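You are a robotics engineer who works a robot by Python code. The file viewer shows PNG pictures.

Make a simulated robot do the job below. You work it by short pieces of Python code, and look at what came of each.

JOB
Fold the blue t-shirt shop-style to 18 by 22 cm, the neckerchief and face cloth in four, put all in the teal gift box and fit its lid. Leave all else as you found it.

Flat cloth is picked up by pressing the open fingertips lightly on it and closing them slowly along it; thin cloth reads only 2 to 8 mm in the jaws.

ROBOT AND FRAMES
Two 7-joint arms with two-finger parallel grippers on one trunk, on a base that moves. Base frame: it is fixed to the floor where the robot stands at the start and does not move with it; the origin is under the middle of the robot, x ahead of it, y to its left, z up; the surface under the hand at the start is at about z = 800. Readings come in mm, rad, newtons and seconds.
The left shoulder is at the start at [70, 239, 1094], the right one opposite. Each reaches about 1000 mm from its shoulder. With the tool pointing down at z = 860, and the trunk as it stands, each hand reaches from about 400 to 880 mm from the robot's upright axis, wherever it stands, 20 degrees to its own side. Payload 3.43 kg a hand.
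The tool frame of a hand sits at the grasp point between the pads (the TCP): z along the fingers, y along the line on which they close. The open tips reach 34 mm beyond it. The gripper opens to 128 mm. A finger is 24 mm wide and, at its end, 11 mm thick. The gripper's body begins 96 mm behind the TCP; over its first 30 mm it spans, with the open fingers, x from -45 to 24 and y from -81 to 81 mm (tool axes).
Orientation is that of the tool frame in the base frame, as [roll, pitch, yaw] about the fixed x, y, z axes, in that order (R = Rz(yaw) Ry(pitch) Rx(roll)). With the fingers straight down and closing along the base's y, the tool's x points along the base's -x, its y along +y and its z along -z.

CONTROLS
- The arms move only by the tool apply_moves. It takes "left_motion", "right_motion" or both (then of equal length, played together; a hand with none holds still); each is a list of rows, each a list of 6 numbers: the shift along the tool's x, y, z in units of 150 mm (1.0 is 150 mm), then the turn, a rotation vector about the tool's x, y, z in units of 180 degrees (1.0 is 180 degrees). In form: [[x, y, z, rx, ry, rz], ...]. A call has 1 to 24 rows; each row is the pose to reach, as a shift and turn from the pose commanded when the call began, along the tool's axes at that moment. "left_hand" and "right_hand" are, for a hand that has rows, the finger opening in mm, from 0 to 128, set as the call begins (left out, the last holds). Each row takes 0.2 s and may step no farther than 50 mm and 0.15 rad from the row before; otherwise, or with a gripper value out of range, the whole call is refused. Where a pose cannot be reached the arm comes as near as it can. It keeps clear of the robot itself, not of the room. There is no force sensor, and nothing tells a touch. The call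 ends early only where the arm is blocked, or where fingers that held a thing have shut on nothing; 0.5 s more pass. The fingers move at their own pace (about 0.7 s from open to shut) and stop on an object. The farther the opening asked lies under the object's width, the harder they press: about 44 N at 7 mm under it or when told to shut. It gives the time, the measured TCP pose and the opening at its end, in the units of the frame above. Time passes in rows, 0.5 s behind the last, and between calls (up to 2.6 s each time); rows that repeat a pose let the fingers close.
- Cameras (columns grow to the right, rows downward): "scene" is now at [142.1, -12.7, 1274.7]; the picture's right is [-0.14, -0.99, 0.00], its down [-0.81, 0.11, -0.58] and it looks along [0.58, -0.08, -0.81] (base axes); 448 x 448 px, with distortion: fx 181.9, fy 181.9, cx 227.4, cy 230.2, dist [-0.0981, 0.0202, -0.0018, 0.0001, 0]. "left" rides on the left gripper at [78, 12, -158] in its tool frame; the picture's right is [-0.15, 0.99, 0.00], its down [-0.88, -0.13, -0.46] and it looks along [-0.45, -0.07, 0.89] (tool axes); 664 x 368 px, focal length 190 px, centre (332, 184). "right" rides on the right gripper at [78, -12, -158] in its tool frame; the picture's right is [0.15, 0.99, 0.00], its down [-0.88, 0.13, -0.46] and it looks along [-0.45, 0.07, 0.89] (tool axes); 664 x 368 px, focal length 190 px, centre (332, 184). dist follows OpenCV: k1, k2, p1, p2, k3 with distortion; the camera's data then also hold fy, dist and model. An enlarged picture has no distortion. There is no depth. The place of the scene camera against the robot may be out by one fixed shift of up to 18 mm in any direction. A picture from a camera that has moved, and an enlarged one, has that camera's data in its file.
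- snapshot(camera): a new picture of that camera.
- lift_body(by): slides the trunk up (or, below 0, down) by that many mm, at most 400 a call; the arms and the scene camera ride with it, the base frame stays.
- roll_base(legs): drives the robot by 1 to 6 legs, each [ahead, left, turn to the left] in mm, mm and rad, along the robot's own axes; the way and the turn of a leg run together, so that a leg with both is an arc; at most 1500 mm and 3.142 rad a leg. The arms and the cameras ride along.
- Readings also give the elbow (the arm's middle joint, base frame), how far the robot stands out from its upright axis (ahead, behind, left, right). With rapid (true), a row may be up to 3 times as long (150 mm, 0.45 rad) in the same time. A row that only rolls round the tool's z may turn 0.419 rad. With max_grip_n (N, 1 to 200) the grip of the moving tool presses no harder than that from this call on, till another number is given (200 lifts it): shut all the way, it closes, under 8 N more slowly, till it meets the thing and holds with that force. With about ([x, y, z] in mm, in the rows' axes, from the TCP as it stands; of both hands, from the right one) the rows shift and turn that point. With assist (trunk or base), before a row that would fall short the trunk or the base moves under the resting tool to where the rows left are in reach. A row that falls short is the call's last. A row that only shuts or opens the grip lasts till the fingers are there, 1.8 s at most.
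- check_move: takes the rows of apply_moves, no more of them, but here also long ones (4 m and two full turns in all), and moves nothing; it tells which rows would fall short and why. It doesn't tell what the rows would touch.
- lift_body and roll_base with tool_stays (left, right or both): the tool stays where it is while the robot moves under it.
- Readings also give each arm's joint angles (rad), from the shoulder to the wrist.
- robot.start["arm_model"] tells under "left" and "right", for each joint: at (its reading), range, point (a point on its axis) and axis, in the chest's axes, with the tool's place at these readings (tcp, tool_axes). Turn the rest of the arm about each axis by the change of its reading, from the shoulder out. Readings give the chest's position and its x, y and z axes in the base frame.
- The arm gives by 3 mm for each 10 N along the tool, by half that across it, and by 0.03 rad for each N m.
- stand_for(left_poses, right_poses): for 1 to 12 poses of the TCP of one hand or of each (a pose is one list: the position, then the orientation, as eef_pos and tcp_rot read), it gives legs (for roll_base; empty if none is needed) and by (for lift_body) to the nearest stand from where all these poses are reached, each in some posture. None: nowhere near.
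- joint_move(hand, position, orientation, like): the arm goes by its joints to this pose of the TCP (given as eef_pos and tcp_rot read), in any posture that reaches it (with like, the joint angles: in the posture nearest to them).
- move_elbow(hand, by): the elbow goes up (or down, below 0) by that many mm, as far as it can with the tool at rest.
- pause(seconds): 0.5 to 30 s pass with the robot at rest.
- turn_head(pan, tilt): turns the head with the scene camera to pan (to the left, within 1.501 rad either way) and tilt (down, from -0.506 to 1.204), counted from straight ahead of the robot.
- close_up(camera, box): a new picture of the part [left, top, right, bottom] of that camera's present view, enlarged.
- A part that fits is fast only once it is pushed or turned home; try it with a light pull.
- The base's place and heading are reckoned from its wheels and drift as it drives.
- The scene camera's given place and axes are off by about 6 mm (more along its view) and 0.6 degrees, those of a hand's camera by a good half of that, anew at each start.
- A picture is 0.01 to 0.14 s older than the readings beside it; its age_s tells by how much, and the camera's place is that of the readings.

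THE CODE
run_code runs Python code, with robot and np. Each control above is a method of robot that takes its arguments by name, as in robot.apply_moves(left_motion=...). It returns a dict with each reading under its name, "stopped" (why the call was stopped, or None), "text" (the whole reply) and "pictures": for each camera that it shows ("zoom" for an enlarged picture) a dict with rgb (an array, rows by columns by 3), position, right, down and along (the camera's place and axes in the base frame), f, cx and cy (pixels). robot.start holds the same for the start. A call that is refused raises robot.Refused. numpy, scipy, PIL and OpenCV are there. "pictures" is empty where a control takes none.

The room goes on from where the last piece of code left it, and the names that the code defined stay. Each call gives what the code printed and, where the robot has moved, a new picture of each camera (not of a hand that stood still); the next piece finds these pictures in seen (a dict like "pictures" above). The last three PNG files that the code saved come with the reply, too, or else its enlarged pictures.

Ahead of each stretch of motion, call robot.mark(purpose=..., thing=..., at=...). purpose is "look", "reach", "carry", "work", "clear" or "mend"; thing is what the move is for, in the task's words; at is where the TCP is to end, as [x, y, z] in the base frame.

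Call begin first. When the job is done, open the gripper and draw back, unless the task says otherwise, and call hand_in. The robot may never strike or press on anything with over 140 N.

Request:
begin()

```text
The code runs in /workdir/runs/start0.
time_s: 0.0
left_eef_pos: [686.5, 225.1, 1022.5]
left_tcp_rot: [-3.142, -0.002, 3.142]
left_gripper_width: 128.0
left_joint angles: [1.888, 0.574, -1.658, 1.382, -1.326, 1.703, -2.33]
left_elbow: [429.0, 445.0, 1209.0]
right_eef_pos: [659.1, -308.9, 998.8]
right_tcp_rot: [3.142, -0.002, 3.142]
right_gripper_width: 128.0
right_joint angles: [1.85, 0.764, -1.632, 1.51, -1.379, 1.712, -2.389]
right_elbow: [389.0, -512.1, 1184.0]
trunk travel left (down, up): [-574.0, 366.0]
robot x, y, heading: [-0.1, -1.7, 0.003]
stands out: [740.0, 300.0, 520.0, 590.0]
chest position: [5.1, -0.4, 1093.5]
chest axes: [[1.0, 0.0, -0.0047], [0.0, 1.0, 0.0003], [0.0047, -0.0003, 1.0]]
head pan, tilt: [-0.141, 0.944]
at 0 s; pictures: scene, right, left
```

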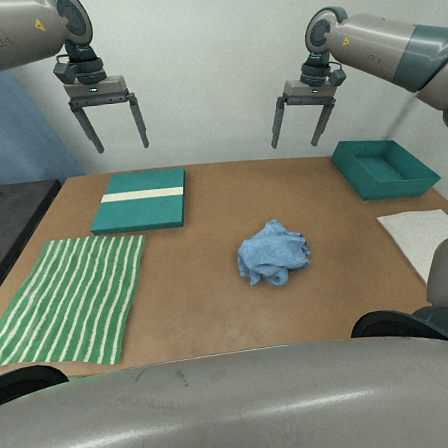

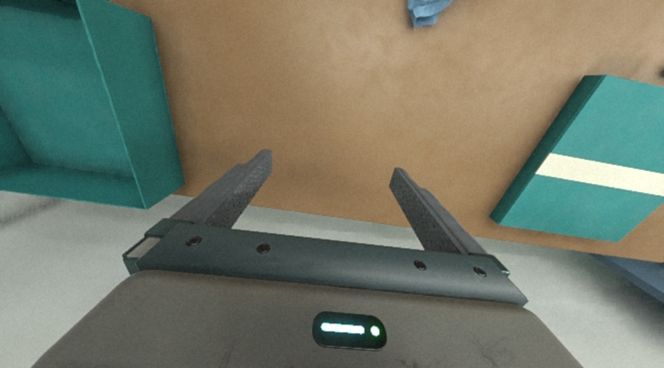

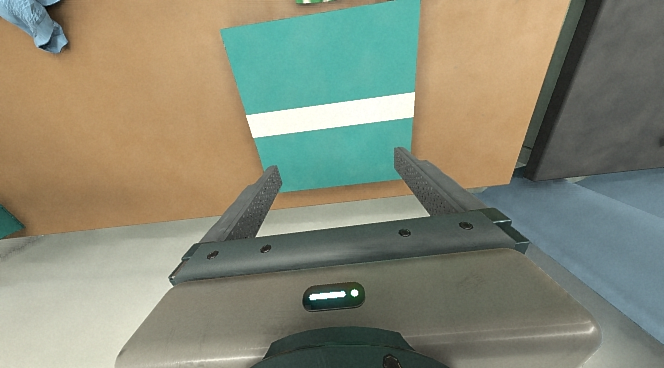

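```python
import cv2, json
from PIL import Image
print(robot.start.keys())
print(robot.start['text'])
for k,v in robot.start['pictures'].items():
    print(k,{a:b for a,b in v.items() if a!='rgb'})
print(robot.start['arm_model'])
z=robot.close_up(camera='scene',box=[220,200,330,310])
print(z['text'])
z=robot.close_up(camera='scene',box=[0,160,224,384])
z=robot.close_up(camera='scene',box=[300,120,448,320])
```

```text
dict_keys(['stopped', 'text', 'time_s', 'left_eef_pos', 'left_tcp_rot', 'left_gripper_width', 'left_joint angles', 'left_elbow', 'right_eef_pos', 'right_tcp_rot', 'right_gripper_width', 'right_joint angles', 'right_elbow', 'trunk travel left (down, up)', 'robot x, y, heading', 'stands out', 'chest position', 'chest axes', 'head pan, tilt', 'pictures', 'arm_model'])
time_s: 0.0
left_eef_pos: [686.5, 225.1, 1022.5]
left_tcp_rot: [-3.142, -0.002, 3.142]
left_gripper_width: 128.0
left_joint angles: [1.888, 0.574, -1.658, 1.382, -1.326, 1.703, -2.33]
left_elbow: [429.0, 445.0, 1209.0]
right_eef_pos: [659.1, -308.9, 998.8]
right_tcp_rot: [3.142, -0.002, 3.142]
right_gripper_width: 128.0
right_joint angles: [1.85, 0.764, -1.632, 1.51, -1.379, 1.712, -2.389]
right_elbow: [389.0, -512.1, 1184.0]
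trunk travel left (down, up): [-574.0, 366.0]
robot x, y, heading: [-0.1, -1.7, 0.003]
stands out: [740.0, 300.0, 520.0, 590.0]
chest position: [5.1, -0.4, 1093.5]
chest axes: [[1.0, 0.0, -0.0047], [0.0, 1.0, 0.0003], [0.0047, -0.0003, 1.0]]
head pan, tilt: [-0.141, 0.944]
scene {'position': array([ 142.1,  -12.7, 1274.7]), 'right': array([-1.403e-01, -9.901e-01,  3.000e-04]), 'down': array([-0.8053,  0.1139, -0.5819]), 'along': array([ 0.5761, -0.0819, -0.8133]), 'f': 181.9, 'cx': 227.4, 'cy': 230.2, 'fy': 181.9, 'dist': array([-0.0981,  0.0202, -0.0018,  0.0001,  0.    ]), 'model': 'radial', 'age_s': 0.022}
right {'position': array([ 581.8, -320.1, 1157.7]), 'right': array([-1.470e-01,  9.892e-01, -2.000e-04]), 'down': array([0.8807, 0.1309, 0.4553]), 'along': array([ 0.4504,  0.0668, -0.8903]), 'f': 190.1, 'cx': 332.0, 'cy': 184.0, 'age_s': 0.052}
left {'position': array([ 609.7,  236.4, 1181.6]), 'right': array([ 1.464e-01,  9.892e-01, -3.000e-04]), 'down': array([ 0.8808, -0.1302,  0.4552]), 'along': array([ 0.4502, -0.0669, -0.8904]), 'f': 190.1, 'cx': 332.0, 'cy': 184.0, 'age_s': 0.038}
{'left': {'at': [1.88827, 0.57491, -1.65789, 1.38248, -1.32715, 1.70274, -2.32967], 'range': [[-1.15192, 2.96706], [-0.40143, 2.56563], [-2.56563, 2.56563], [0.03491, 2.51327], [-2.86234, 2.86234], [-2.00713, 2.00713], [-3.00197, 3.00197]], 'point': [[64.9, 163.7, 0.6], [64.9, 239.8, 0.6], [167.2, 309.7, 34.7], [423.5, 445.5, 117.3], [519.1, 390.6, 140.1], [674.9, 225.9, 171.6], [675.4, 225.9, 116.6]], 'axis': [[0.0, -1.0, 0.0003], [-0.3167, 0.0003, 0.9485], [-0.796, -0.5439, -0.2656], [0.2707, 0.0726, -0.9599], [-0.6809, 0.7194, -0.1376], [0.7258, 0.6879, 0.0054], [-0.008, 0.0006, 1.0]], 'slides': [False, False, False, False, False, False, False], 'tcp': [676.8, 225.8, -64.4], 'tool_axes':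 [[-1.0, 0.0003, -0.008], [0.0003, 1.0, -0.0006], [0.008, -0.0006, -1.0]]}, 'right': {'at': [1.85075, 0.76445, -1.63188, 1.51023, -1.37916, 1.71269, -2.38866], 'range': [[-1.15192, 2.96706], [-0.40143, 2.56563], [-2.56563, 2.56563], [0.03491, 2.51327], [-2.86234, 2.86234], [-2.00713, 2.00713], [-3.00197, 3.00197]], 'point': [[64.9, -162.9, 0.7], [64.9, -239.1, 0.8], [153.9, -328.0, 26.8], [383.8, -512.0, 92.1], [482.7, -463.1, 114.3], [647.7, -308.0, 148.0], [648.1, -308.1, 93.0]], 'axis': [[0.0, -1.0, 0.0003], [0.2808, -0.0003, -0.9598], [0.6927, -0.6921, 0.2029], [-0.2397, 0.0444, 0.9698], [0.7209, 0.6773, 0.1472], [-0.6841, 0.7294, -0.0061], [0.0084, -0.0005, -1.0]], 'slides': [False, False, False, False, False, False, False], 'tcp': [649.7, -308.2, -88.0], 'tool_axes': [[-1.0, -0.0004, -0.0084], [-0.0004, 1.0, -0.0005], [0.0084, -0.0005, -1.0]]}}
3.88 times; it has an f, cx and cy of its own
at 0 s; pictures: 002_zoom.png, 003_zoom.png, 004_zoom.png
```

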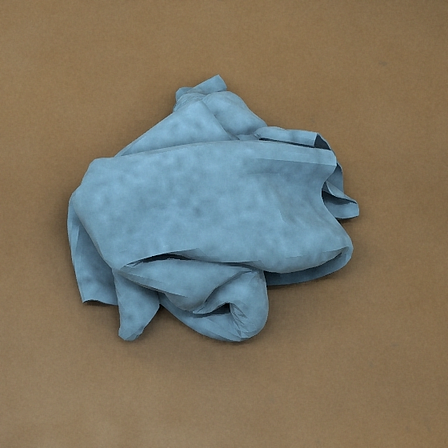

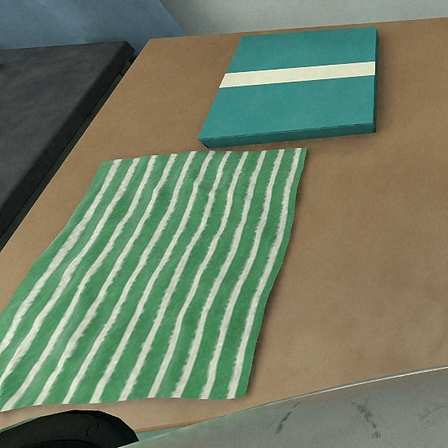

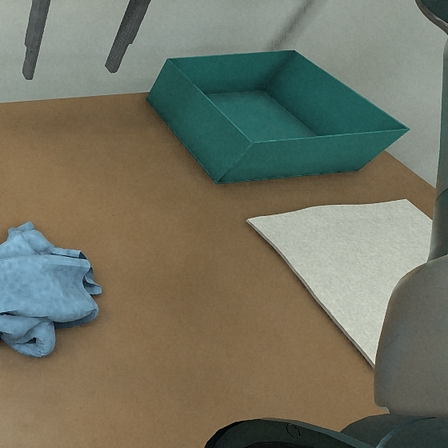

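```python
from scipy.spatial.transform import Rotation as Rot
import os
def proj(pic,P):
    P=np.atleast_2d(np.asarray(P,float))
    d=P-pic['position']
    x=d@pic['right'];y=d@pic['down'];z=d@pic['along']
    z=np.where(z<1e-3,1e-3,z)
    x=x/z;y=y/z
    if pic.get('dist') is not None:
        k1,k2,p1,p2,k3=pic['dist']
        r2=x*x+y*y
        rad=1+k1*r2+k2*r2*r2+k3*r2**3
        x,y=x*rad+2*p1*x*y+p2*(r2+2*x*x), y*rad+p1*(r2+2*y*y)+2*p2*x*y
    return np.stack([pic['f']*x+pic['cx'],pic.get('fy',pic['f'])*y+pic['cy']],1)
def ray(pic,u,v):
    x=(u-pic['cx'])/pic['f'];y=(v-pic['cy'])/pic.get('fy',pic['f'])
    if pic.get('dist') is not None:
        K=np.array([[pic['f'],0,pic['cx']],[0,pic.get('fy',pic['f']),pic['cy']],[0,0,1]])
        x,y=cv2.undistortPointsIter(np.array([[[u,v]]],float),K,np.array(pic['dist'],float),None,None,(3,100,1e-9))[0,0]
    d=x*np.array(pic['right'])+y*np.array(pic['down'])+np.array(pic['along'])
    return np.array(pic['position'],float),d/np.linalg.norm(d)
def onz(pic,u,v,z=800):
    o,d=ray(pic,u,v); return o+d*(z-o[2])/d[2]
def tri(obs):
    A=np.zeros((3,3));b=np.zeros(3);R=[]
    for pic,u,v in obs:
        o,d=ray(pic,u,v);M=np.eye(3)-np.outer(d,d);A+=M;b+=M@o;R.append((o,M))
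    p=np.linalg.solve(A,b)
    return p,[round(float(np.linalg.norm(M@(p-o))),1) for o,M in R]
def ortho(pic,xr=(100,900),yr=(-800,700),z=800,s=1.0,grid=100,name=None):
    xs=xr[1]-np.arange(int((xr[1]-xr[0])*s))/s
    ys=yr[1]-np.arange(int((yr[1]-yr[0])*s))/s
    Y,X=np.meshgrid(ys,xs)
    P=np.stack([X.ravel(),Y.ravel(),np.full(X.size,z)],1)
    uv=proj(pic,P).astype(np.float32).reshape(X.shape+(2,))
    im=cv2.remap(np.ascontiguousarray(pic['rgb']),uv[...,0],uv[...,1],cv2.INTER_CUBIC)
    raw=im.copy()
    if grid:
        ov=im.copy()
        for x in range(int(np.ceil(xr[0]/grid))*grid,int(xr[1])+1,grid):
            r=int(round((xr[1]-x)*s));cv2.line(ov,(0,r),(im.shape[1],r),(255,255,0),1)
        for y in range(int(np.ceil(yr[0]/grid))*grid,int(yr[1])+1,grid):
            c=int(round((yr[1]-y)*s));cv2.line(ov,(c,0),(c,im.shape[0]),(255,255,0),1)
        im=cv2.addWeighted(im,0.7,ov,0.3,0)
        for x in range(int(np.ceil(xr[0]/grid))*grid,int(xr[1])+1,grid):
            r=int(round((xr[1]-x)*s));cv2.putText(im,str(x),(2,r-2),0,0.4,(255,255,255),1)
        for y in range(int(np.ceil(yr[0]/grid))*grid,int(yr[1])+1,grid):
            c=int(round((yr[1]-y)*s));cv2.putText(im,str(y),(c+2,12),0,0.4,(255,255,255),1)
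    if name: Image.fromarray(im).save(name)
    return raw
def save(pic,name,s=1):
    im=pic['rgb'] if isinstance(pic,dict) else pic
    if s!=1: im=cv2.resize(im,None,fx=s,fy=s,interpolation=cv2.INTER_CUBIC)
    Image.fromarray(im).save(name)
S0=robot.start['pictures']
ortho(S0['scene'],name='o1.png')
ortho(S0['left'],name='o2.png')
ortho(S0['right'],name='o3.png')
print(z['pictures']['zoom'].keys(), {a:b for a,b in z['pictures']['zoom'].items() if a!='rgb'})
```

```text
dict_keys(['position', 'right', 'down', 'along', 'f', 'cx', 'cy', 'age_s', 'rgb']) {'position': array([ 142.1,  -12.7, 1274.7]), 'right': array([-1.403e-01, -9.901e-01,  3.000e-04]), 'down': array([-0.8053,  0.1139, -0.5819]), 'along': array([ 0.5761, -0.0819, -0.8133]), 'f': 359.4, 'cx': -66.7, 'cy': 244.7, 'age_s': 0.022}
at 0 s; pictures: o1.png, o2.png, o3.png
```

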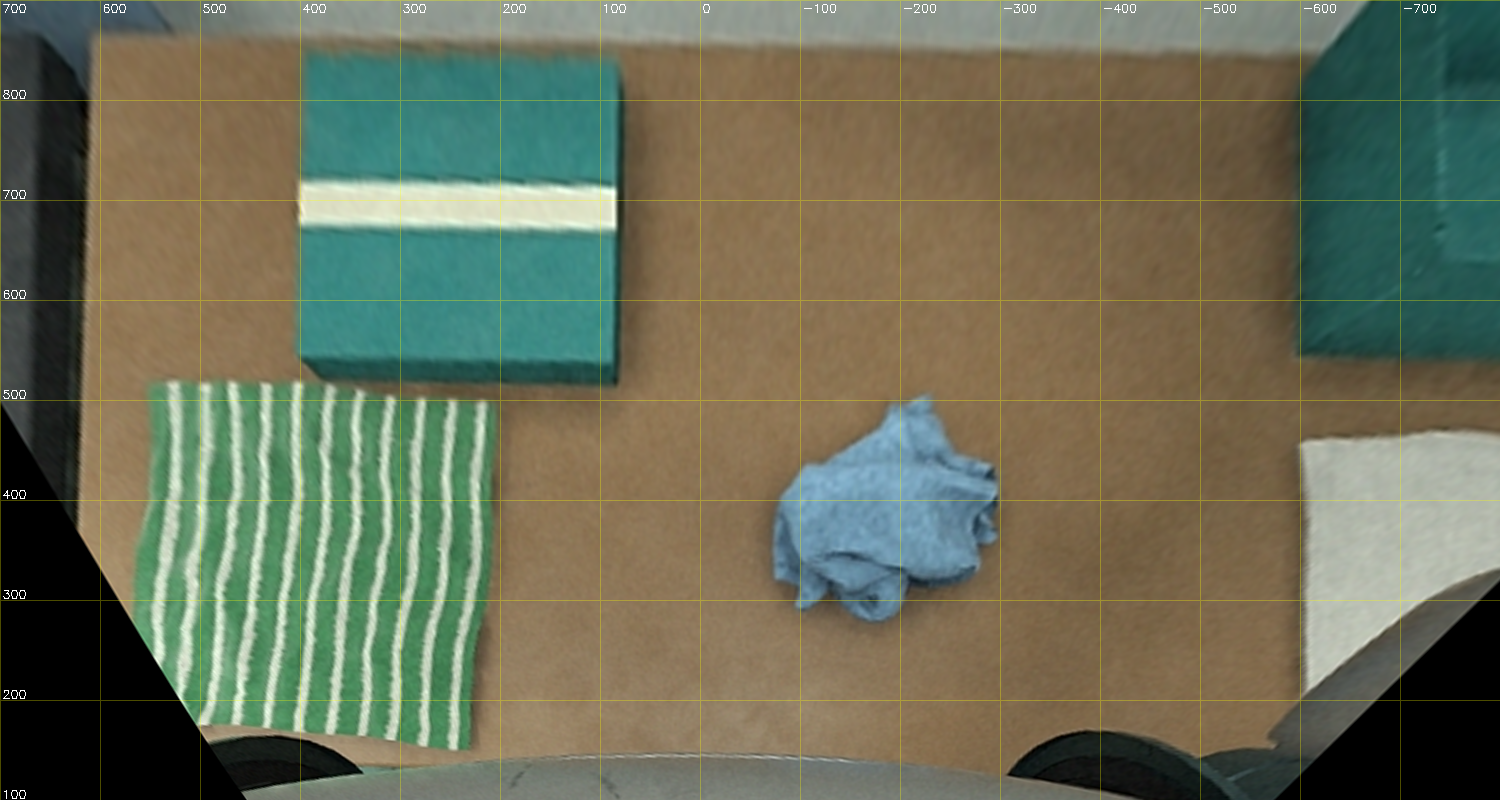

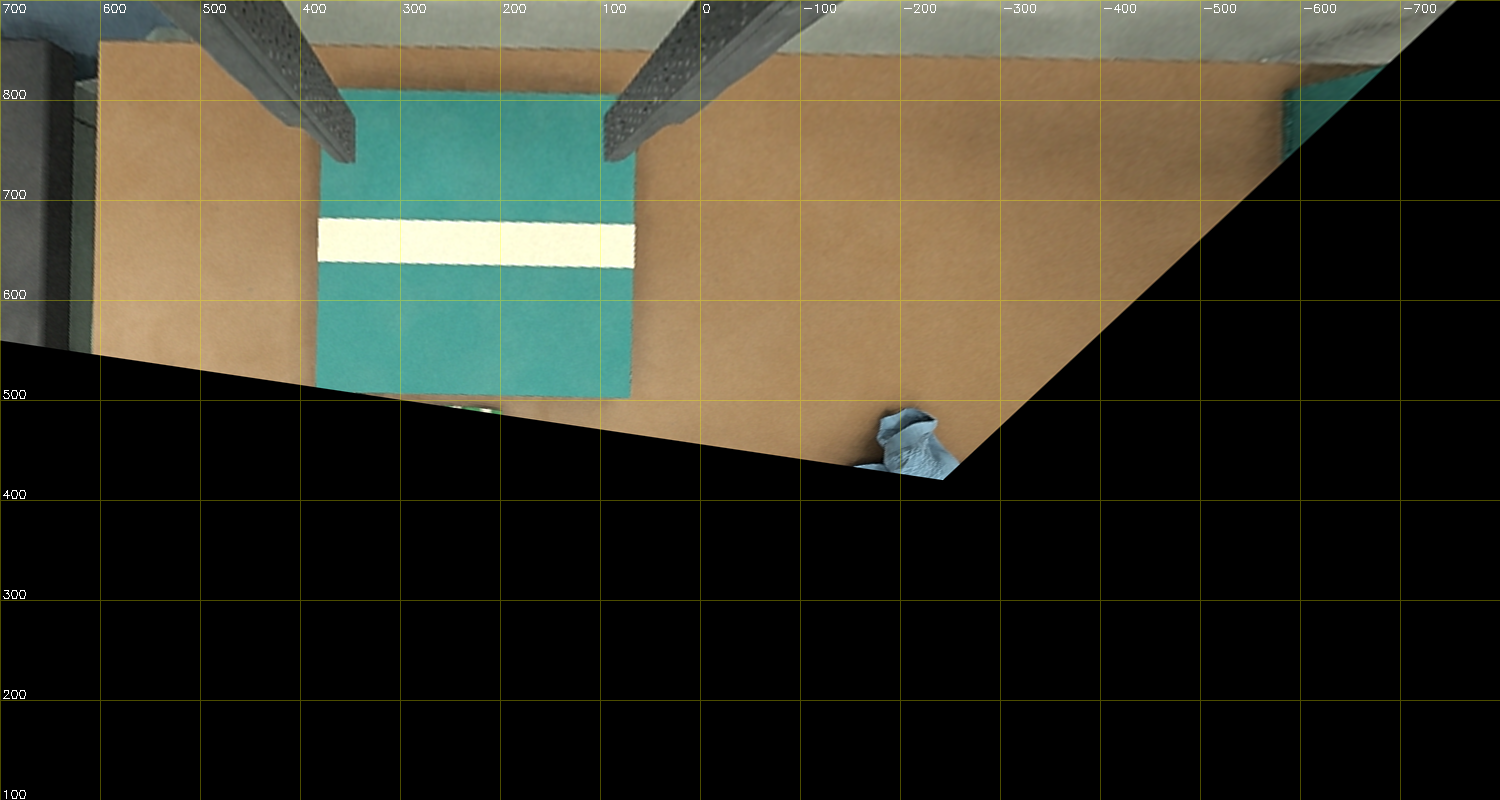

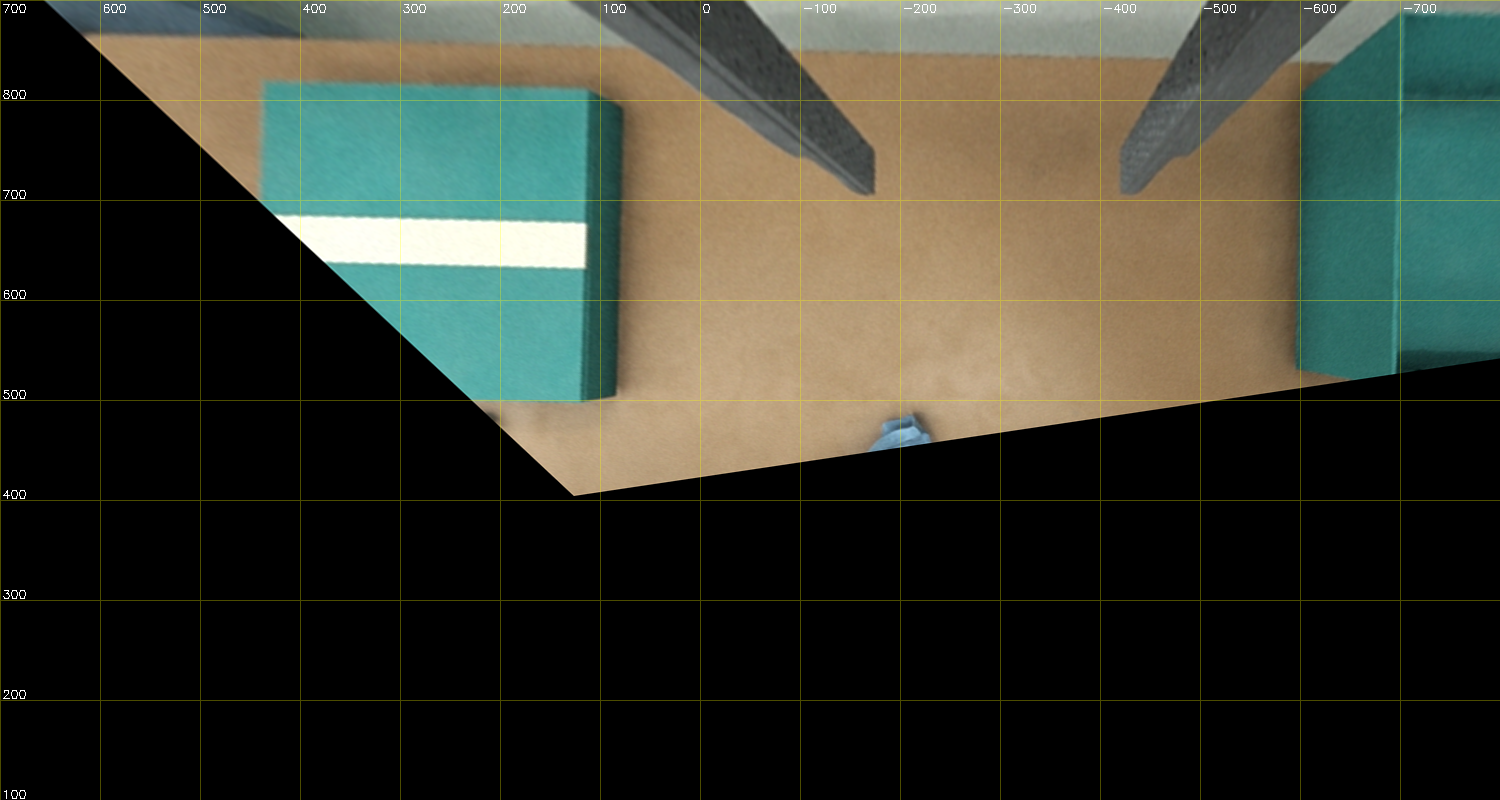

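```python
from scipy.optimize import least_squares
AM=robot.start['arm_model']
def rodr(a,t):
    K=np.array([[0,-a[2],a[1]],[a[2],0,-a[0]],[-a[1],a[0],0]])
    return np.eye(3)+np.sin(t)*K+(1-np.cos(t))*K@K
def fk(hand,q,full=False):
    m=AM[hand];R=np.eye(3);t=np.zeros(3);pts=[];axs=[]
    for i in range(7):
        a=np.array(m['axis'][i]);a=a/np.linalg.norm(a);p=np.array(m['point'][i])
        pts.append(R@p+t);axs.append(R@a)
        Ri=rodr(a,q[i]-m['at'][i]);ti=p-Ri@p
        t=R@ti+t;R=R@Ri
    P=R@np.array(m['tcp'])+t;RR=R@np.array(m['tool_axes']).T
    return (P,RR,np.array(pts),np.array(axs)) if full else (P,RR)
def ik(hand,P,R,q0=None,it=60):
    m=AM[hand];lo,hi=np.array(m['range']).T;lo=lo+0.03;hi=hi-0.03
    q=np.array(m['at'] if q0 is None else q0,float)
    for k in range(it):
        p,r,pts,axs=fk(hand,q,True)
        e=np.r_[(P-p)/300,Rot.from_matrix(R@r.T).as_rotvec()]
        if np.linalg.norm(e)<1e-3: break
        J=np.vstack([np.cross(axs,p-pts).T/300,axs.T])
        w=np.ones(7)
        for _ in range(3):
            Jw=J*w
            dq=w*(Jw.T@np.linalg.solve(Jw@Jw.T+1e-3*np.eye(6),e))
            bad=((q>=hi-1e-6)&(dq>0))|((q<=lo+1e-6)&(dq<0))
            if not bad.any():break
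            w[bad]=0
        n=np.abs(dq).max()
        if n>0.3:dq*=0.3/n
        q=np.clip(q+dq,lo,hi)
    return q,np.linalg.norm(e)
def Rdown(yaw=0,pitch=0,roll=0):
    # tool down; yaw about base z (deg); pitch>0 leans the finger tips ahead (+x of the yawed frame); roll>0 leans tips to +y
    R0=np.diag([-1.,1,-1])
    return (Rot.from_euler('z',yaw,degrees=True)*Rot.from_euler('y',-pitch,degrees=True)*Rot.from_euler('x',roll,degrees=True)).as_matrix()@R0
for dz in (0,120,240):
    print('trunk',dz)
    for x in range(900,149,-50):
        s=''
        for y in range(700,-501,-100):
            q,e=ik('left',np.array([x-5,y,835-1093.5-dz]),Rdown())
            s+='#' if e<5e-3 else '.'
        print(x,s)
```

```text
trunk 0
900 .............
850 .............
800 ....####.....
750 ...######....
700 ..#######....
650 ..########...
600 .#########...
550 .#########...
500 .#########...
450 .#########...
400 .#########...
350 .###...###...
300 .##....###...
250 .#......##...
200 ........#....
150 #............
trunk 120
900 .............
850 .............
800 ....###......
750 ...#####.....
700 ..#######....
650 ..########...
600 ..########...
550 .#########...
500 .#########...
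450 .#########...
400 .#########...
350 .####.####...
300 .##....###...
250 .##....###...
200 .##.....##...
150 ##......#....
trunk 240
900 .............
850 .............
800 .............
750 ...#####.....
700 ...######....
650 ..#######....
600 ..########...
550 .#########...
500 .#########...
450 .#########...
400 .#########...
350 .#########...
300 .#########...
250 .#########...
200 .###..####...
150 .##....###...
at 0 s; pictures: none, as the robot has not moved
```

```python
def zoom(cam,box):
    return robot.close_up(camera=cam,box=[int(round(b)) for b in box])['pictures']['zoom']
def mosaic(cam,box,n=2,m=None,name=None,scale=None):
    # tiles of enlarged pictures merged into one pinhole picture
    m=m or n
    l,t,r,b=box
    tiles=[]
    for i in range(m):
        for j in range(n):
            bx=[l+(r-l)*j/n-3,t+(b-t)*i/m-3,l+(r-l)*(j+1)/n+3,t+(b-t)*(i+1)/m+3]
            W,H=(448,448) if cam=='scene' else (664,368)
            bx=[max(0,bx[0]),max(0,bx[1]),min(W,bx[2]),min(H,bx[3])]
            tiles.append(zoom(cam,bx))
    f=scale or min(p['f'] for p in tiles)
    x0=min(-p['cx']/p['f'] for p in tiles);x1=max((p['rgb'].shape[1]-p['cx'])/p['f'] for p in tiles)
    y0=min(-p['cy']/p['f'] for p in tiles);y1=max((p['rgb'].shape[0]-p['cy'])/p['f'] for p in tiles)
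    W=int((x1-x0)*f);H=int((y1-y0)*f)
    acc=np.zeros((H,W,3));wt=np.zeros((H,W))
    for p in tiles:
        s=f/p['f']
        M=np.array([[s,0,-s*p['cx']-x0*f],[0,s,-s*p['cy']-y0*f]])
        h,w=p['rgb'].shape[:2]
        wy=np.minimum(np.arange(h)+.1,np.arange(h)[::-1]+.1);wx=np.minimum(np.arange(w)+.1,np.arange(w)[::-1]+.1)
        ww=np.minimum(np.minimum.outer(wy,wx),15).astype(np.float32)
        a=cv2.warpAffine(p['rgb'].astype(np.float32),M,(W,H),flags=cv2.INTER_LINEAR,borderMode=cv2.BORDER_REPLICATE)
        w2=cv2.warpAffine(ww,M,(W,H))
        acc+=a*w2[...,None];wt+=w2
    im=(acc/np.maximum(wt,1e-6)[...,None]).clip(0,255).astype(np.uint8)
    out={k:v for k,v in tiles[0].items() if k!='rgb'}
    out.update(rgb=im,f=f,cx=-x0*f,cy=-y0*f)
    if name: save(out,name)
    return out
M0=mosaic('scene',[230,208,318,296],2,name=None,scale=1900)
g=M0['rgb'].astype(float);g=np.clip((g-30)*1.45,0,255).astype(np.uint8)
save(g,'m0.png');print(g.shape)
zl=zoom('left',[0,0,110,62]);save(zl,'zl.png')
```

```text
(1029, 1026, 3)
at 0 s; pictures: m0.png, zl.png
```

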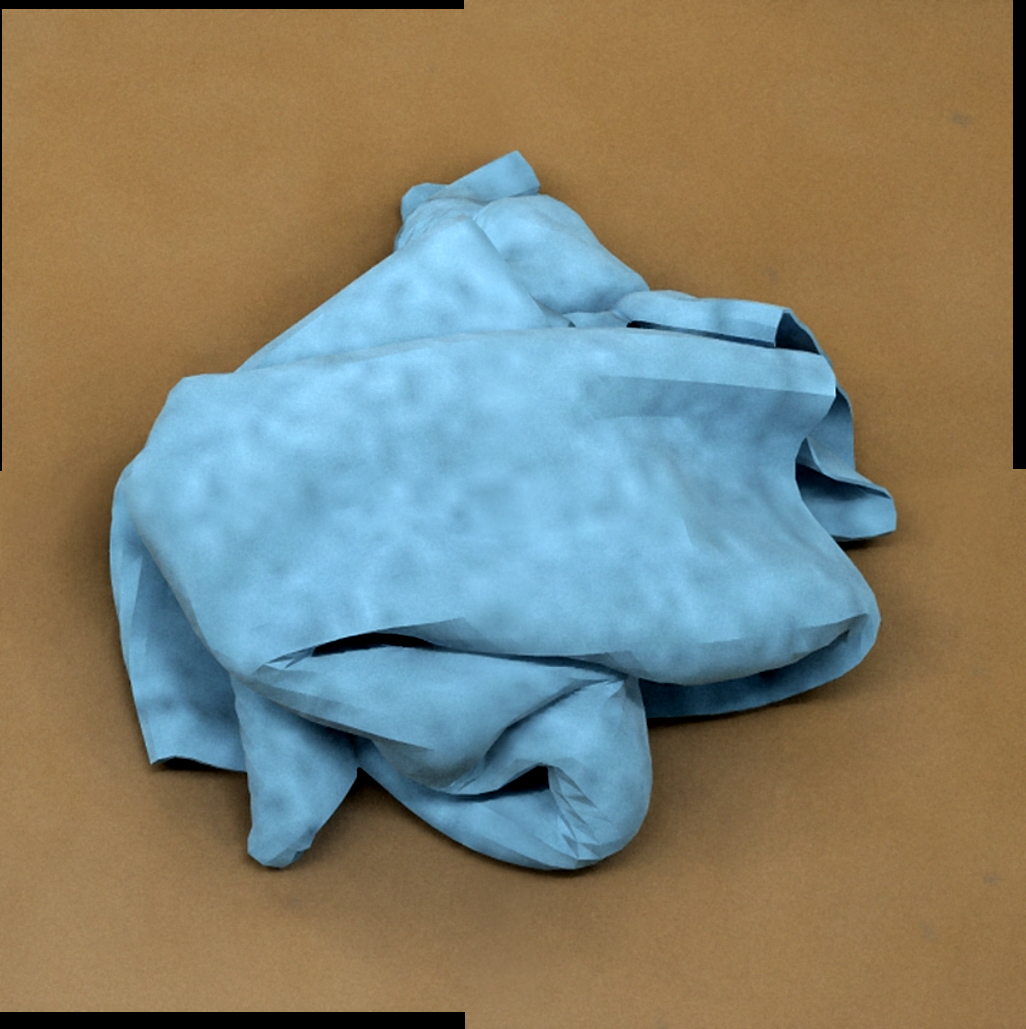

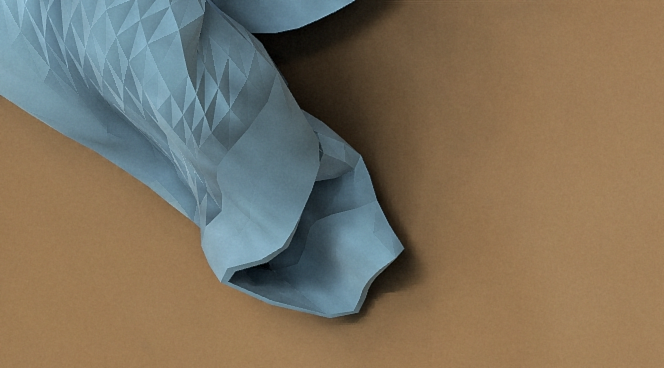

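```python
ST=dict(robot.start)
def poseof(r,h):
    return np.array(r[h+'_eef_pos'],float),Rot.from_euler('xyz',r[h+'_tcp_rot']).as_matrix()
CMD={h:poseof(ST,h) for h in('left','right')}
def brief(r):
    s=f"t={r['time_s']} stop={r['stopped']} base={r.get('robot x, y, heading')} chest={r.get('chest position')}\n"
    for h in('left','right'):
        P,R=poseof(r,h)
        dP=P-CMD[h][0];dR=Rot.from_matrix(R@CMD[h][1].T).as_rotvec()
        s+=f" {h}: {P} w={r[h+'_gripper_width']} err={np.round(dP,1)} {np.round(dR,3)} elbow={r[h+'_elbow']} q={r[h+'_joint angles']}\n"
    print(s,end='')
def sync(r,hands=('left','right')):
    for h in hands: CMD[h]=poseof(r,h)
def upd(r):
    global ST
    ST={**ST,**r}
robot.mark(purpose='reach',thing='blue t-shirt',at=[480,-205,850])
r=robot.lift_body(by=200);upd(r);print(r['text']);sync(r)
```

```text
time_s: 3.2
left_eef_pos: [687.0, 225.4, 1222.4]
left_tcp_rot: [-3.142, -0.004, 3.142]
left_gripper_width: 128.0
left_joint angles: [1.887, 0.576, -1.656, 1.384, -1.328, 1.705, -2.328]
left_elbow: [429.0, 446.0, 1408.9]
right_eef_pos: [659.8, -309.1, 1198.2]
right_tcp_rot: [3.142, -0.002, 3.142]
right_gripper_width: 128.0
right_joint angles: [1.85, 0.766, -1.632, 1.511, -1.379, 1.712, -2.388]
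right_elbow: [389.0, -513.0, 1383.0]
trunk travel left (down, up): [-774.0, 166.0]
robot x, y, heading: [-0.1, -1.7, 0.003]
stands out: [740.0, 300.0, 520.0, 590.0]
chest position: [6.3, -0.5, 1293.8]
chest axes: [[1.0, 0.0, -0.0048], [0.0, 1.0, 0.0004], [0.0048, -0.0004, 1.0]]
head pan, tilt: [-0.141, 0.944]
at 3 s; pictures: scene, right, left
```

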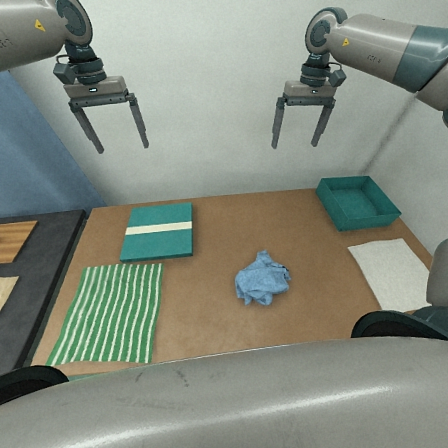

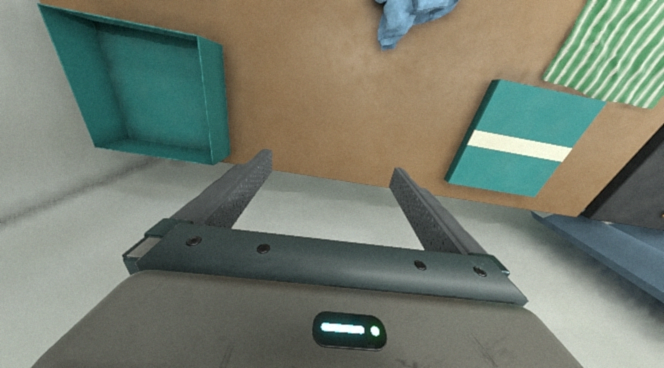

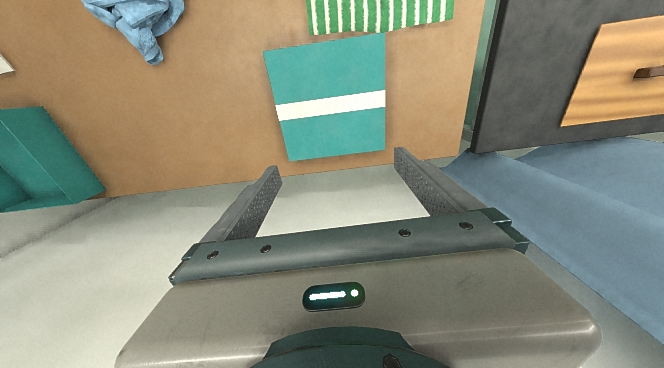

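```python
S1=seen
a=mosaic('right',[20,0,250,180],2,2,name='a.png',scale=800)
b=mosaic('scene',[300,90,448,320],1,2,name='b.png',scale=600)
c=mosaic('left',[75,0,195,70],1,1,name='c.png')
A1,B1,C1=a,b,c
```

```text
at 3 s; pictures: a.png, b.png, c.png
```

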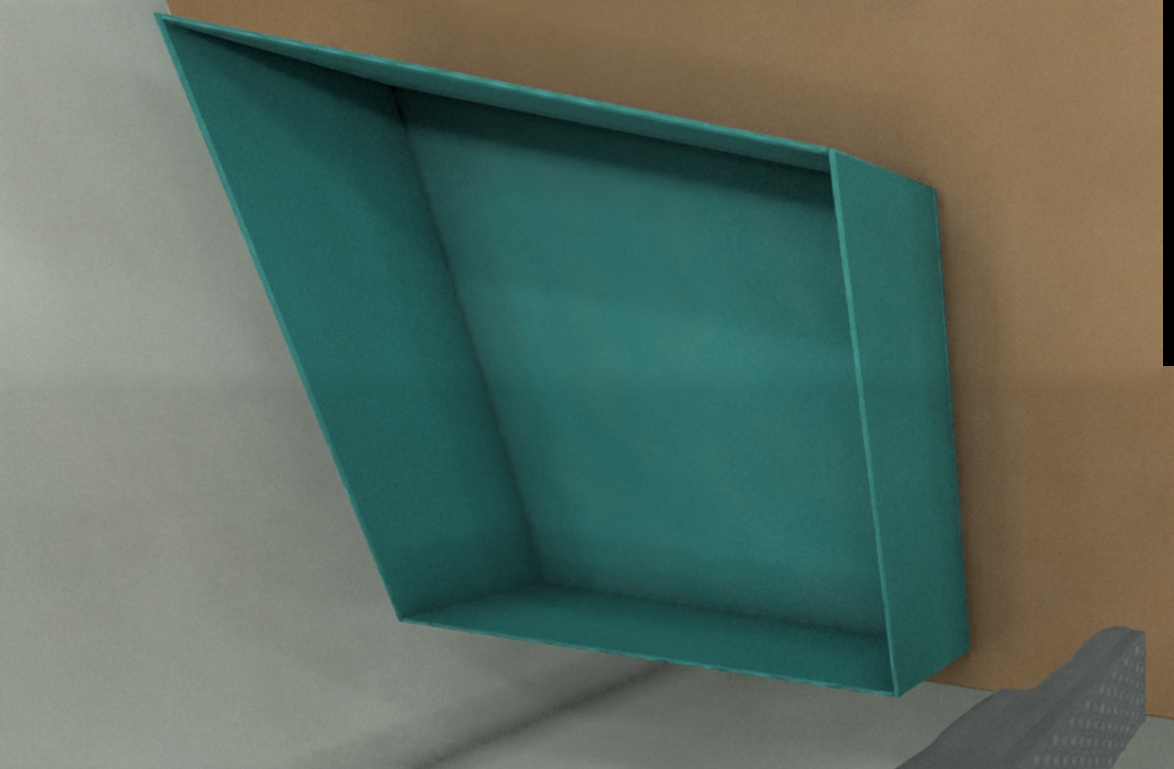

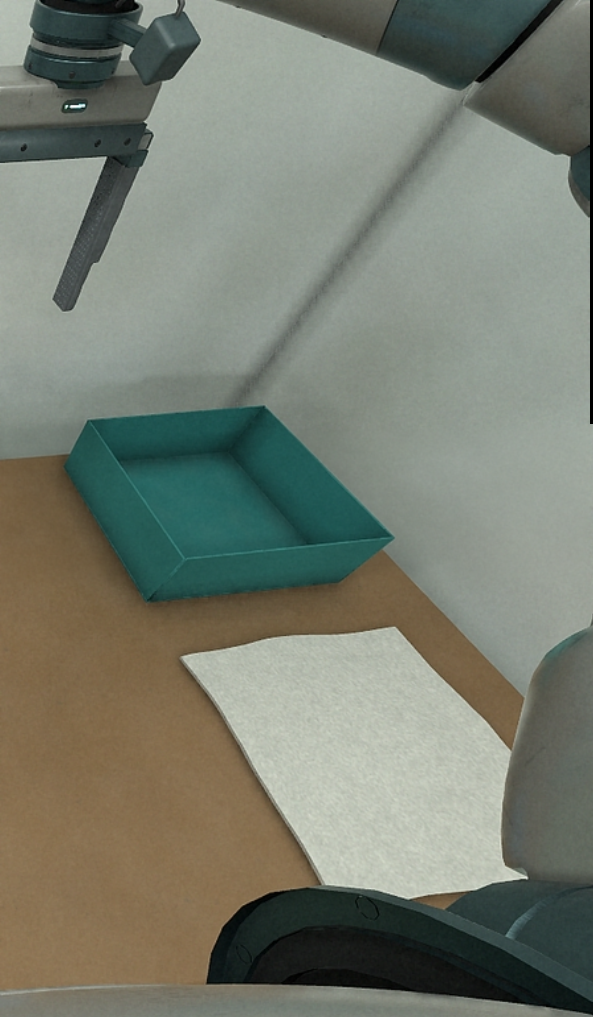

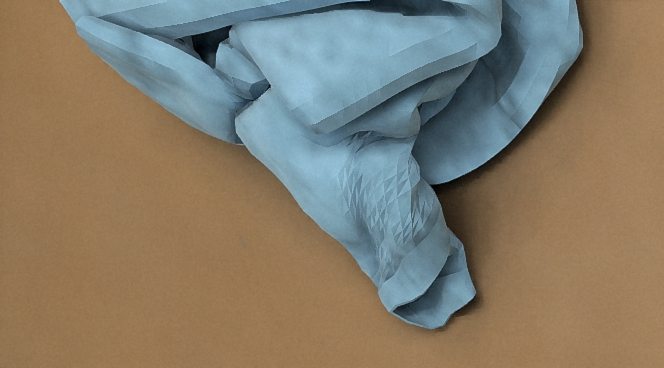

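```python
np.set_printoptions(precision=1,suppress=True)
print('box top near-left',tri([(A1,832,149),(B1,185,559)]))
print('box top near-right',tri([(A1,156,13),(B1,394,538)]))
print('box top far-right',tri([(A1,399,621),(B1,265,406)]))
print('box top far-left',tri([(A1,897,696),(B1,89,420)]))
print('box bot near-left',tri([(A1,937,189),(B1,147,602)]))
print('box bot far-left',tri([(A1,970,650),(B1,65,466)]))
# wall corner: intersect planes
def hor(pic,u,v):
    o,d=ray(pic,u,v);return o[:2],d[:2]/np.linalg.norm(d[:2])
o1,d1=hor(A1,550,712);o2,d2=hor(B1,340,255)
t=np.linalg.solve(np.c_[d1,-d2],o2-o1);print('wall corner',o1+d1*t[0])
print('table right edge',onz(B1,390,558),onz(B1,522,697))
print('face cloth',onz(B1,181,657,803),onz(B1,395,627,803),onz(B1,526,877,803))
print('sleeve tip',tri([(zl,403,250),(C1,476,293),]),tri([(zl,222,282),(C1,386,311),(M0,517,151)]))
```

```text
box top near-left (array([ 533.3, -588. ,  902.2]), [0.3, 0.3])
box top near-right (array([ 527.5, -866.1,  903.3]), [0.1, 0.1])
box top far-right (array([ 800.1, -877.3,  898.8]), [1.1, 1.1])
box top far-left (array([ 806.5, -596.1,  897.8]), [1.1, 1.1])
box bot near-left (array([ 533. , -587.6,  810.7]), [0.4, 0.4])
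box bot far-left (array([ 806.2, -595.4,  807.5]), [0.0, 0.0])
wall corner [ 939.7 -979.3]
table right edge [ 563.  -985.8  800. ] [ 339.7 -983.8  800. ]
face cloth [ 450.3 -594.3  803. ] [ 453.2 -900.7  803. ] [ 157.1 -806.8  803. ]
sleeve tip (array([ 480.9, -184.2,  796.7]), [0.3, 0.3]) (array([ 487. , -218.4,  817.6]), [2.7, 1.6, 3.9])
at 3 s; pictures: none, as the robot has not moved
```

```python
robot.mark(purpose='look',thing='wall beside the teal gift box',at=list(CMD['right'][0]))
r=robot.turn_head(pan=-1.45,tilt=0.75);upd(r)
print(r['text'][-200:])
```

```text
, -1.7, 0.003]
stands out: [740.0, 300.0, 520.0, 590.0]
chest position: [6.1, -0.5, 1293.8]
chest axes: [[1.0, 0.0, -0.0047], [0.0, 1.0, 0.0004], [0.0047, -0.0004, 1.0]]
head pan, tilt: [-1.45, 0.752]
at 5 s; pictures: scene
```

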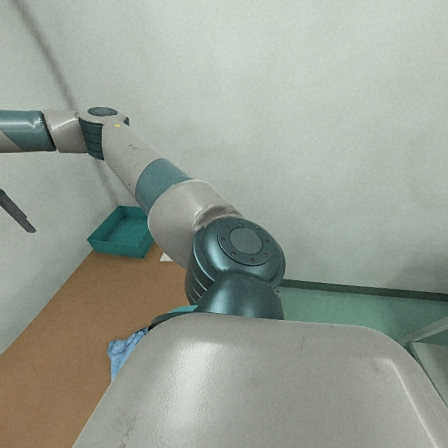

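```python
S2=seen['scene']
z1=zoom('scene',[270,240,448,418]);save(z1,'a.png')
for u,v in[(285,287),(440,301)]:print(onz(S2,u,v,0))
o1,d1=hor(A1,550,712);o2,d2=hor(S2,45,42)
t=np.linalg.solve(np.c_[d1,-d2],o2-o1);print('wall corner',o1+d1*t[0])
```

```text
[-360.9 -993.     0. ]
[-1817.   -968.6     0. ]
wall corner [  986.7 -1066. ]
at 5 s; pictures: a.png
```

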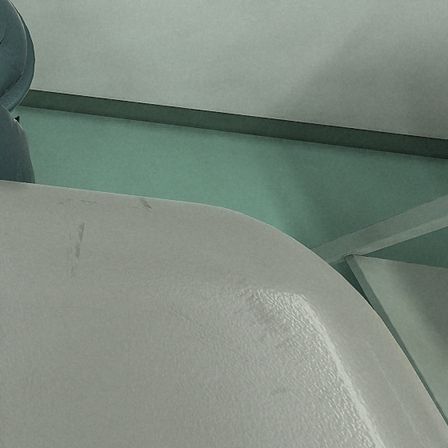

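```python
from scipy.spatial.transform import Slerp
from scipy.ndimage import gaussian_filter1d
np.set_printoptions(precision=3,suppress=True)
TIP=34.0
def tipP(P,R): # TCP for a finger tip place
    return np.asarray(P,float)-R[:,2]*TIP
def plan(paths,v=200,w=0.55,rnd=25,n=None,ease=True):
    # paths: {hand:[(P,R),...]} all with the same count of waypoints
    hs=list(paths);K=len(paths[hs[0]])
    W={h:[CMD[h]]+[(np.asarray(p,float),R) for p,R in paths[h]] for h in hs}
    seg=[]
    for k in range(K):
        d=max(max(np.linalg.norm(W[h][k+1][0]-W[h][k][0])/v,Rot.from_matrix(W[h][k+1][1]@W[h][k][1].T).magnitude()/w) for h in hs)
        seg.append(max(d,1e-3))
    T=np.r_[0,np.cumsum(seg)];N=600
    tt=np.linspace(0,T[-1],N)
    dense={}
    sig=max(rnd/v/T[-1]*N,0.01) if K>1 else 0.01
    sig=min(sig,N/5)
    for h in hs:
        Ps=np.array([p for p,_ in W[h]]);P=np.stack([np.interp(tt,T,Ps[:,i]) for i in range(3)],1)
        Q=Slerp(T,Rot.from_matrix(np.array([R for _,R in W[h]])))(np.clip(tt,0,T[-1])).as_quat()
        for i in range(1,N):
            if Q[i]@Q[i-1]<0:Q[i]*=-1
        X=np.c_[P,Q]
        Xp=np.r_[2*X[0]-X[:0:-1],X,2*X[-1]-X[-2::-1]]
        dense[h]=gaussian_filter1d(Xp,sig,axis=0)[N-1:2*N-1]
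    n=n or max(1,int(np.ceil(T[-1]/0.2+(1.5 if ease else 0))))
    wts=np.ones(n)
    if ease and n>=4: wts[0]=.5;wts[-1]=.35;wts[-2]=.75
    s=np.cumsum(wts)/wts.sum()*(N-1)
    out={}
    for h in hs:
        X=np.stack([np.interp(s,np.arange(N),dense[h][:,i]) for i in range(7)],1)
        out[h]=[(x[:3],Rot.from_quat(x[3:]).as_matrix()) for x in X]
        out[h][-1]=W[h][-1]
    return out
def torows(h,poses):
    P0,R0=CMD[h]
    return [[round(float(x),5) for x in np.r_[R0.T@(P-P0)/150,Rot.from_matrix(R0.T@R).as_rotvec()/np.pi]] for P,R in poses]
def chk(pl):
    n=len(next(iter(pl.values())));idx=np.unique(np.linspace(0,n-1,min(n,24)).round().astype(int))
    r=robot.check_move(**{h+'_motion':torows(h,[pl[h][i] for i in idx]) for h in pl})
    return r['text']
def play(pl,lh=None,rh=None,quiet=False,**kw):
    n=len(next(iter(pl.values())));k=int(np.ceil(n/24));cuts=np.linspace(0,n,k+1).round().astype(int)
    for a,b in zip(cuts[:-1],cuts[1:]):
        args={h+'_motion':torows(h,pl[h][a:b]) for h in pl}
        if lh is not None:args['left_hand']=lh
        if rh is not None:args['right_hand']=rh
        r=robot.apply_moves(**args,**kw);upd(r)
        for h in pl:CMD[h]=pl[h][b-1]
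        big=[h for h in pl if np.linalg.norm(poseof(r,h)[0]-CMD[h][0])>12]
        if r['stopped'] or big:
            print('!!',r['text']);brief(r);raise RuntimeError('stopped or short')
    if not quiet:brief(r)
    return r
def go(left=None,right=None,lh=None,rh=None,v=200,w=0.55,rnd=25,n=None,ease=True,quiet=False,dry=False,**kw):
    paths={h:p for h,p in(('left',left),('right',right)) if p is not None}
    pl=plan(paths,v,w,rnd,n,ease)
    if dry:
        print(len(next(iter(pl.values()))),'rows',chk(pl));return pl
    return play(pl,lh,rh,quiet,**kw)
def grip(lh=None,rh=None,n=1,quiet=False,**kw):
    pl={h:[CMD[h]]*n for h,x in(('left',lh),('right',rh)) if x is not None}
    return play(pl,lh,rh,quiet,**kw)
robot.mark(purpose='reach',thing='blue t-shirt',at=[468,-203,930])
r=robot.turn_head(pan=0,tilt=1.0);upd(r)
r=robot.roll_base(legs=[[-20,-220,0]]);upd(r);sync(r);brief(r)
go(left=[([468,-203,940],Rdown(0))],lh=80,v=220,dry=True);
```

```text
t=9.6 stop=None base=[-17.5, -215.2, 0.003] chest=[-14.7, -217.0, 1293.8]
 left: [ 665.4    9.8 1222.2] w=128.0 err=[0. 0. 0.] [0. 0. 0.] elbow=[407.0, 229.0, 1409.0] q=[1.887, 0.576, -1.656, 1.386, -1.328, 1.705, -2.328]
 right: [ 639.3 -524.6 1198.9] w=128.0 err=[0. 0. 0.] [0. 0. 0.] elbow=[369.0, -729.0, 1384.0] q=[1.85, 0.764, -1.632, 1.511, -1.379, 1.714, -2.388]
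11 rows every row is in reach
at 10 s; pictures: scene, right, left
```

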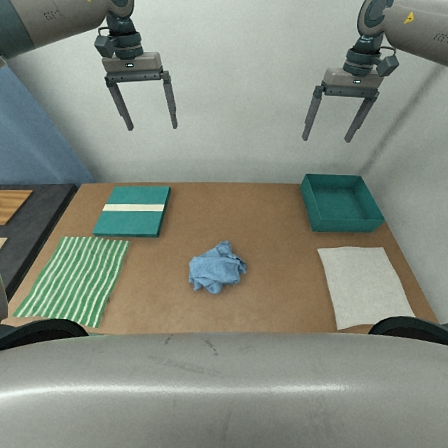

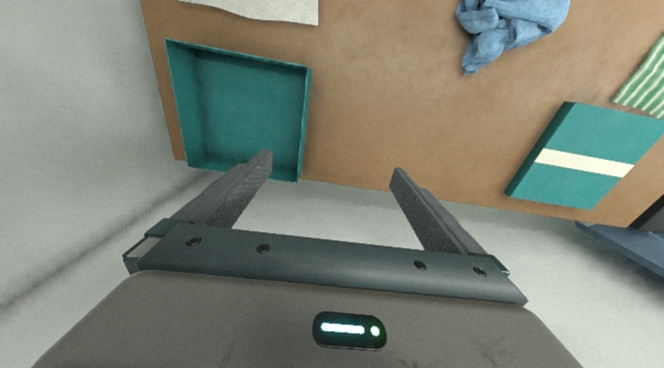

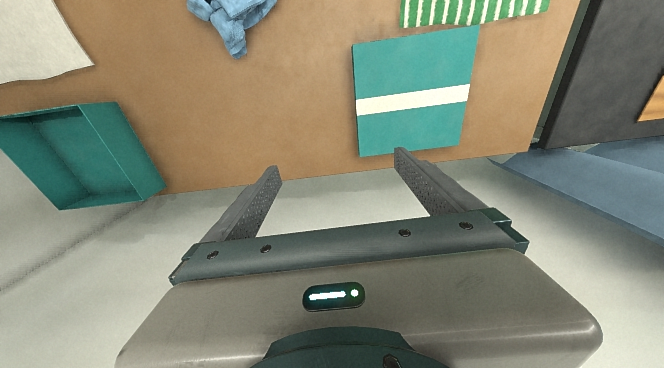

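```python
S3=seen
FC_r=mosaic('right',[170,0,330,190],1,2,scale=700)
FC_s=mosaic('scene',[295,165,425,335],1,2,scale=700)
r=go(left=[([468,-203,925],Rdown(0))],lh=80,v=220)
L=mosaic('left',[170,0,480,200],2,2,name='a.png',scale=620)
```

```text
t=13.1 stop=None base=[-17.4, -215.2, 0.003] chest=[-15.0, -218.4, 1293.9]
 left: [ 466.8 -203.3  926. ] w=80.3 err=[-1.2 -0.3  1. ] [0.002 0.004 0.002] elbow=[464.0, 124.0, 1254.0] q=[1.496, 0.309, -1.85, 1.953, -1.756, 1.319, -1.463]
 right: [ 639.2 -525.9 1198.6] w=128.0 err=[-0.1 -1.3 -0.3] [ 0.002  0.    -0.   ] elbow=[369.0, -729.0, 1384.0] q=[1.85, 0.764, -1.632, 1.51, -1.379, 1.714, -2.389]
at 13 s; pictures: scene, left, a.png
```

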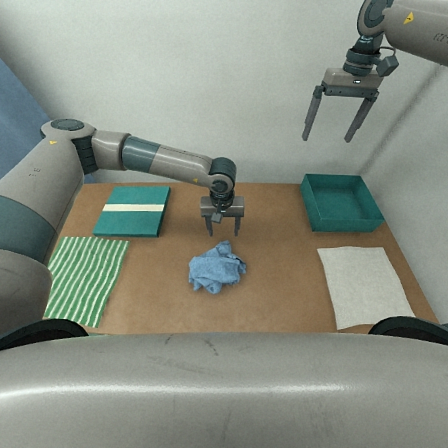

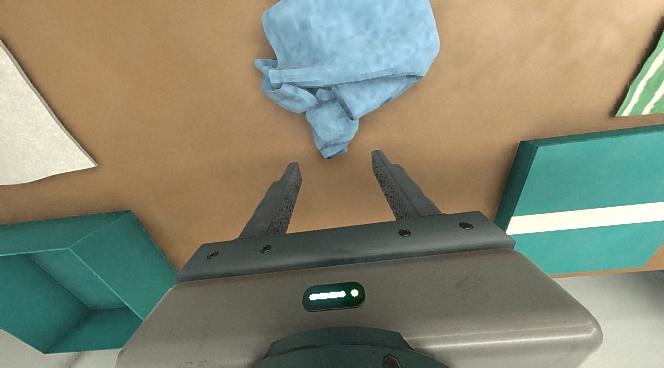

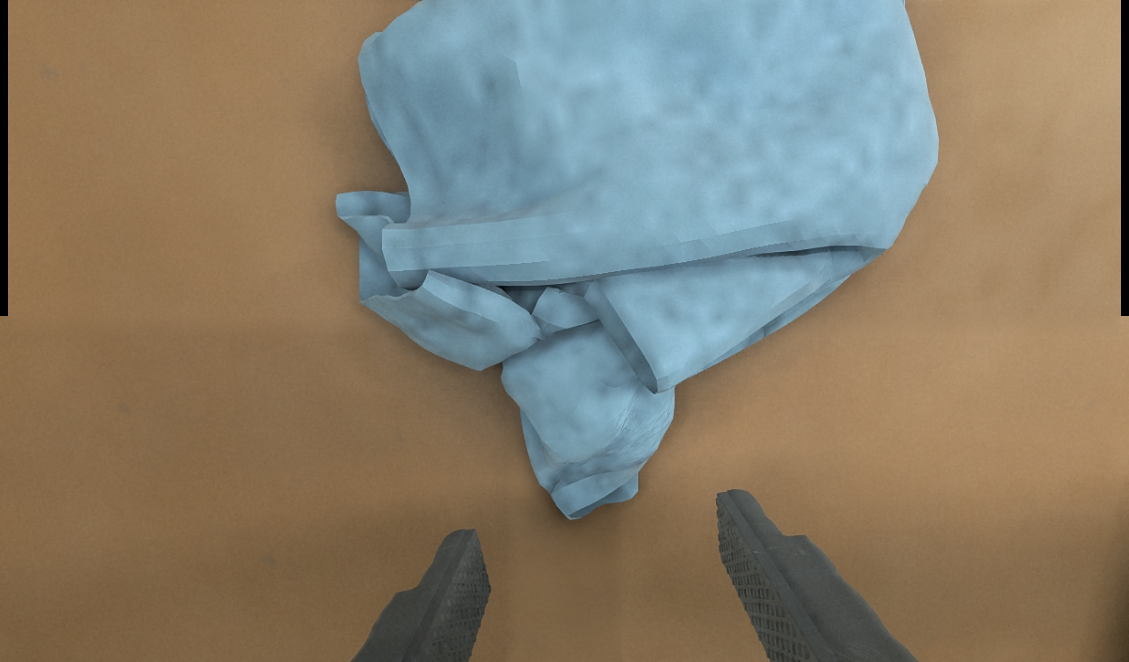

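```python
def enh(pic,name,lo=None,hi=None,s=1):
    im=pic['rgb'].astype(float)
    m=(im[...,2]>im[...,0]+15)
    g=im[m].mean(1) if m.sum()>100 else im.mean(2).ravel()
    lo=np.percentile(g,1)*0.7 if lo is None else lo;hi=np.percentile(g,99.5)*1.15 if hi is None else hi
    save(np.clip((im-lo)/(hi-lo)*255,0,255).astype(np.uint8),name,s)
La=mosaic('left',[245,40,375,125],2,2,scale=1500);enh(La,'a.png')
Ra=mosaic('right',[448,0,575,78],2,2,scale=2000);enh(Ra,'b.png')
Sa=mosaic('scene',[184,236,252,298],2,2,scale=2400);enh(Sa,'c.png')
```

```text
at 13 s; pictures: a.png, b.png, c.png
```

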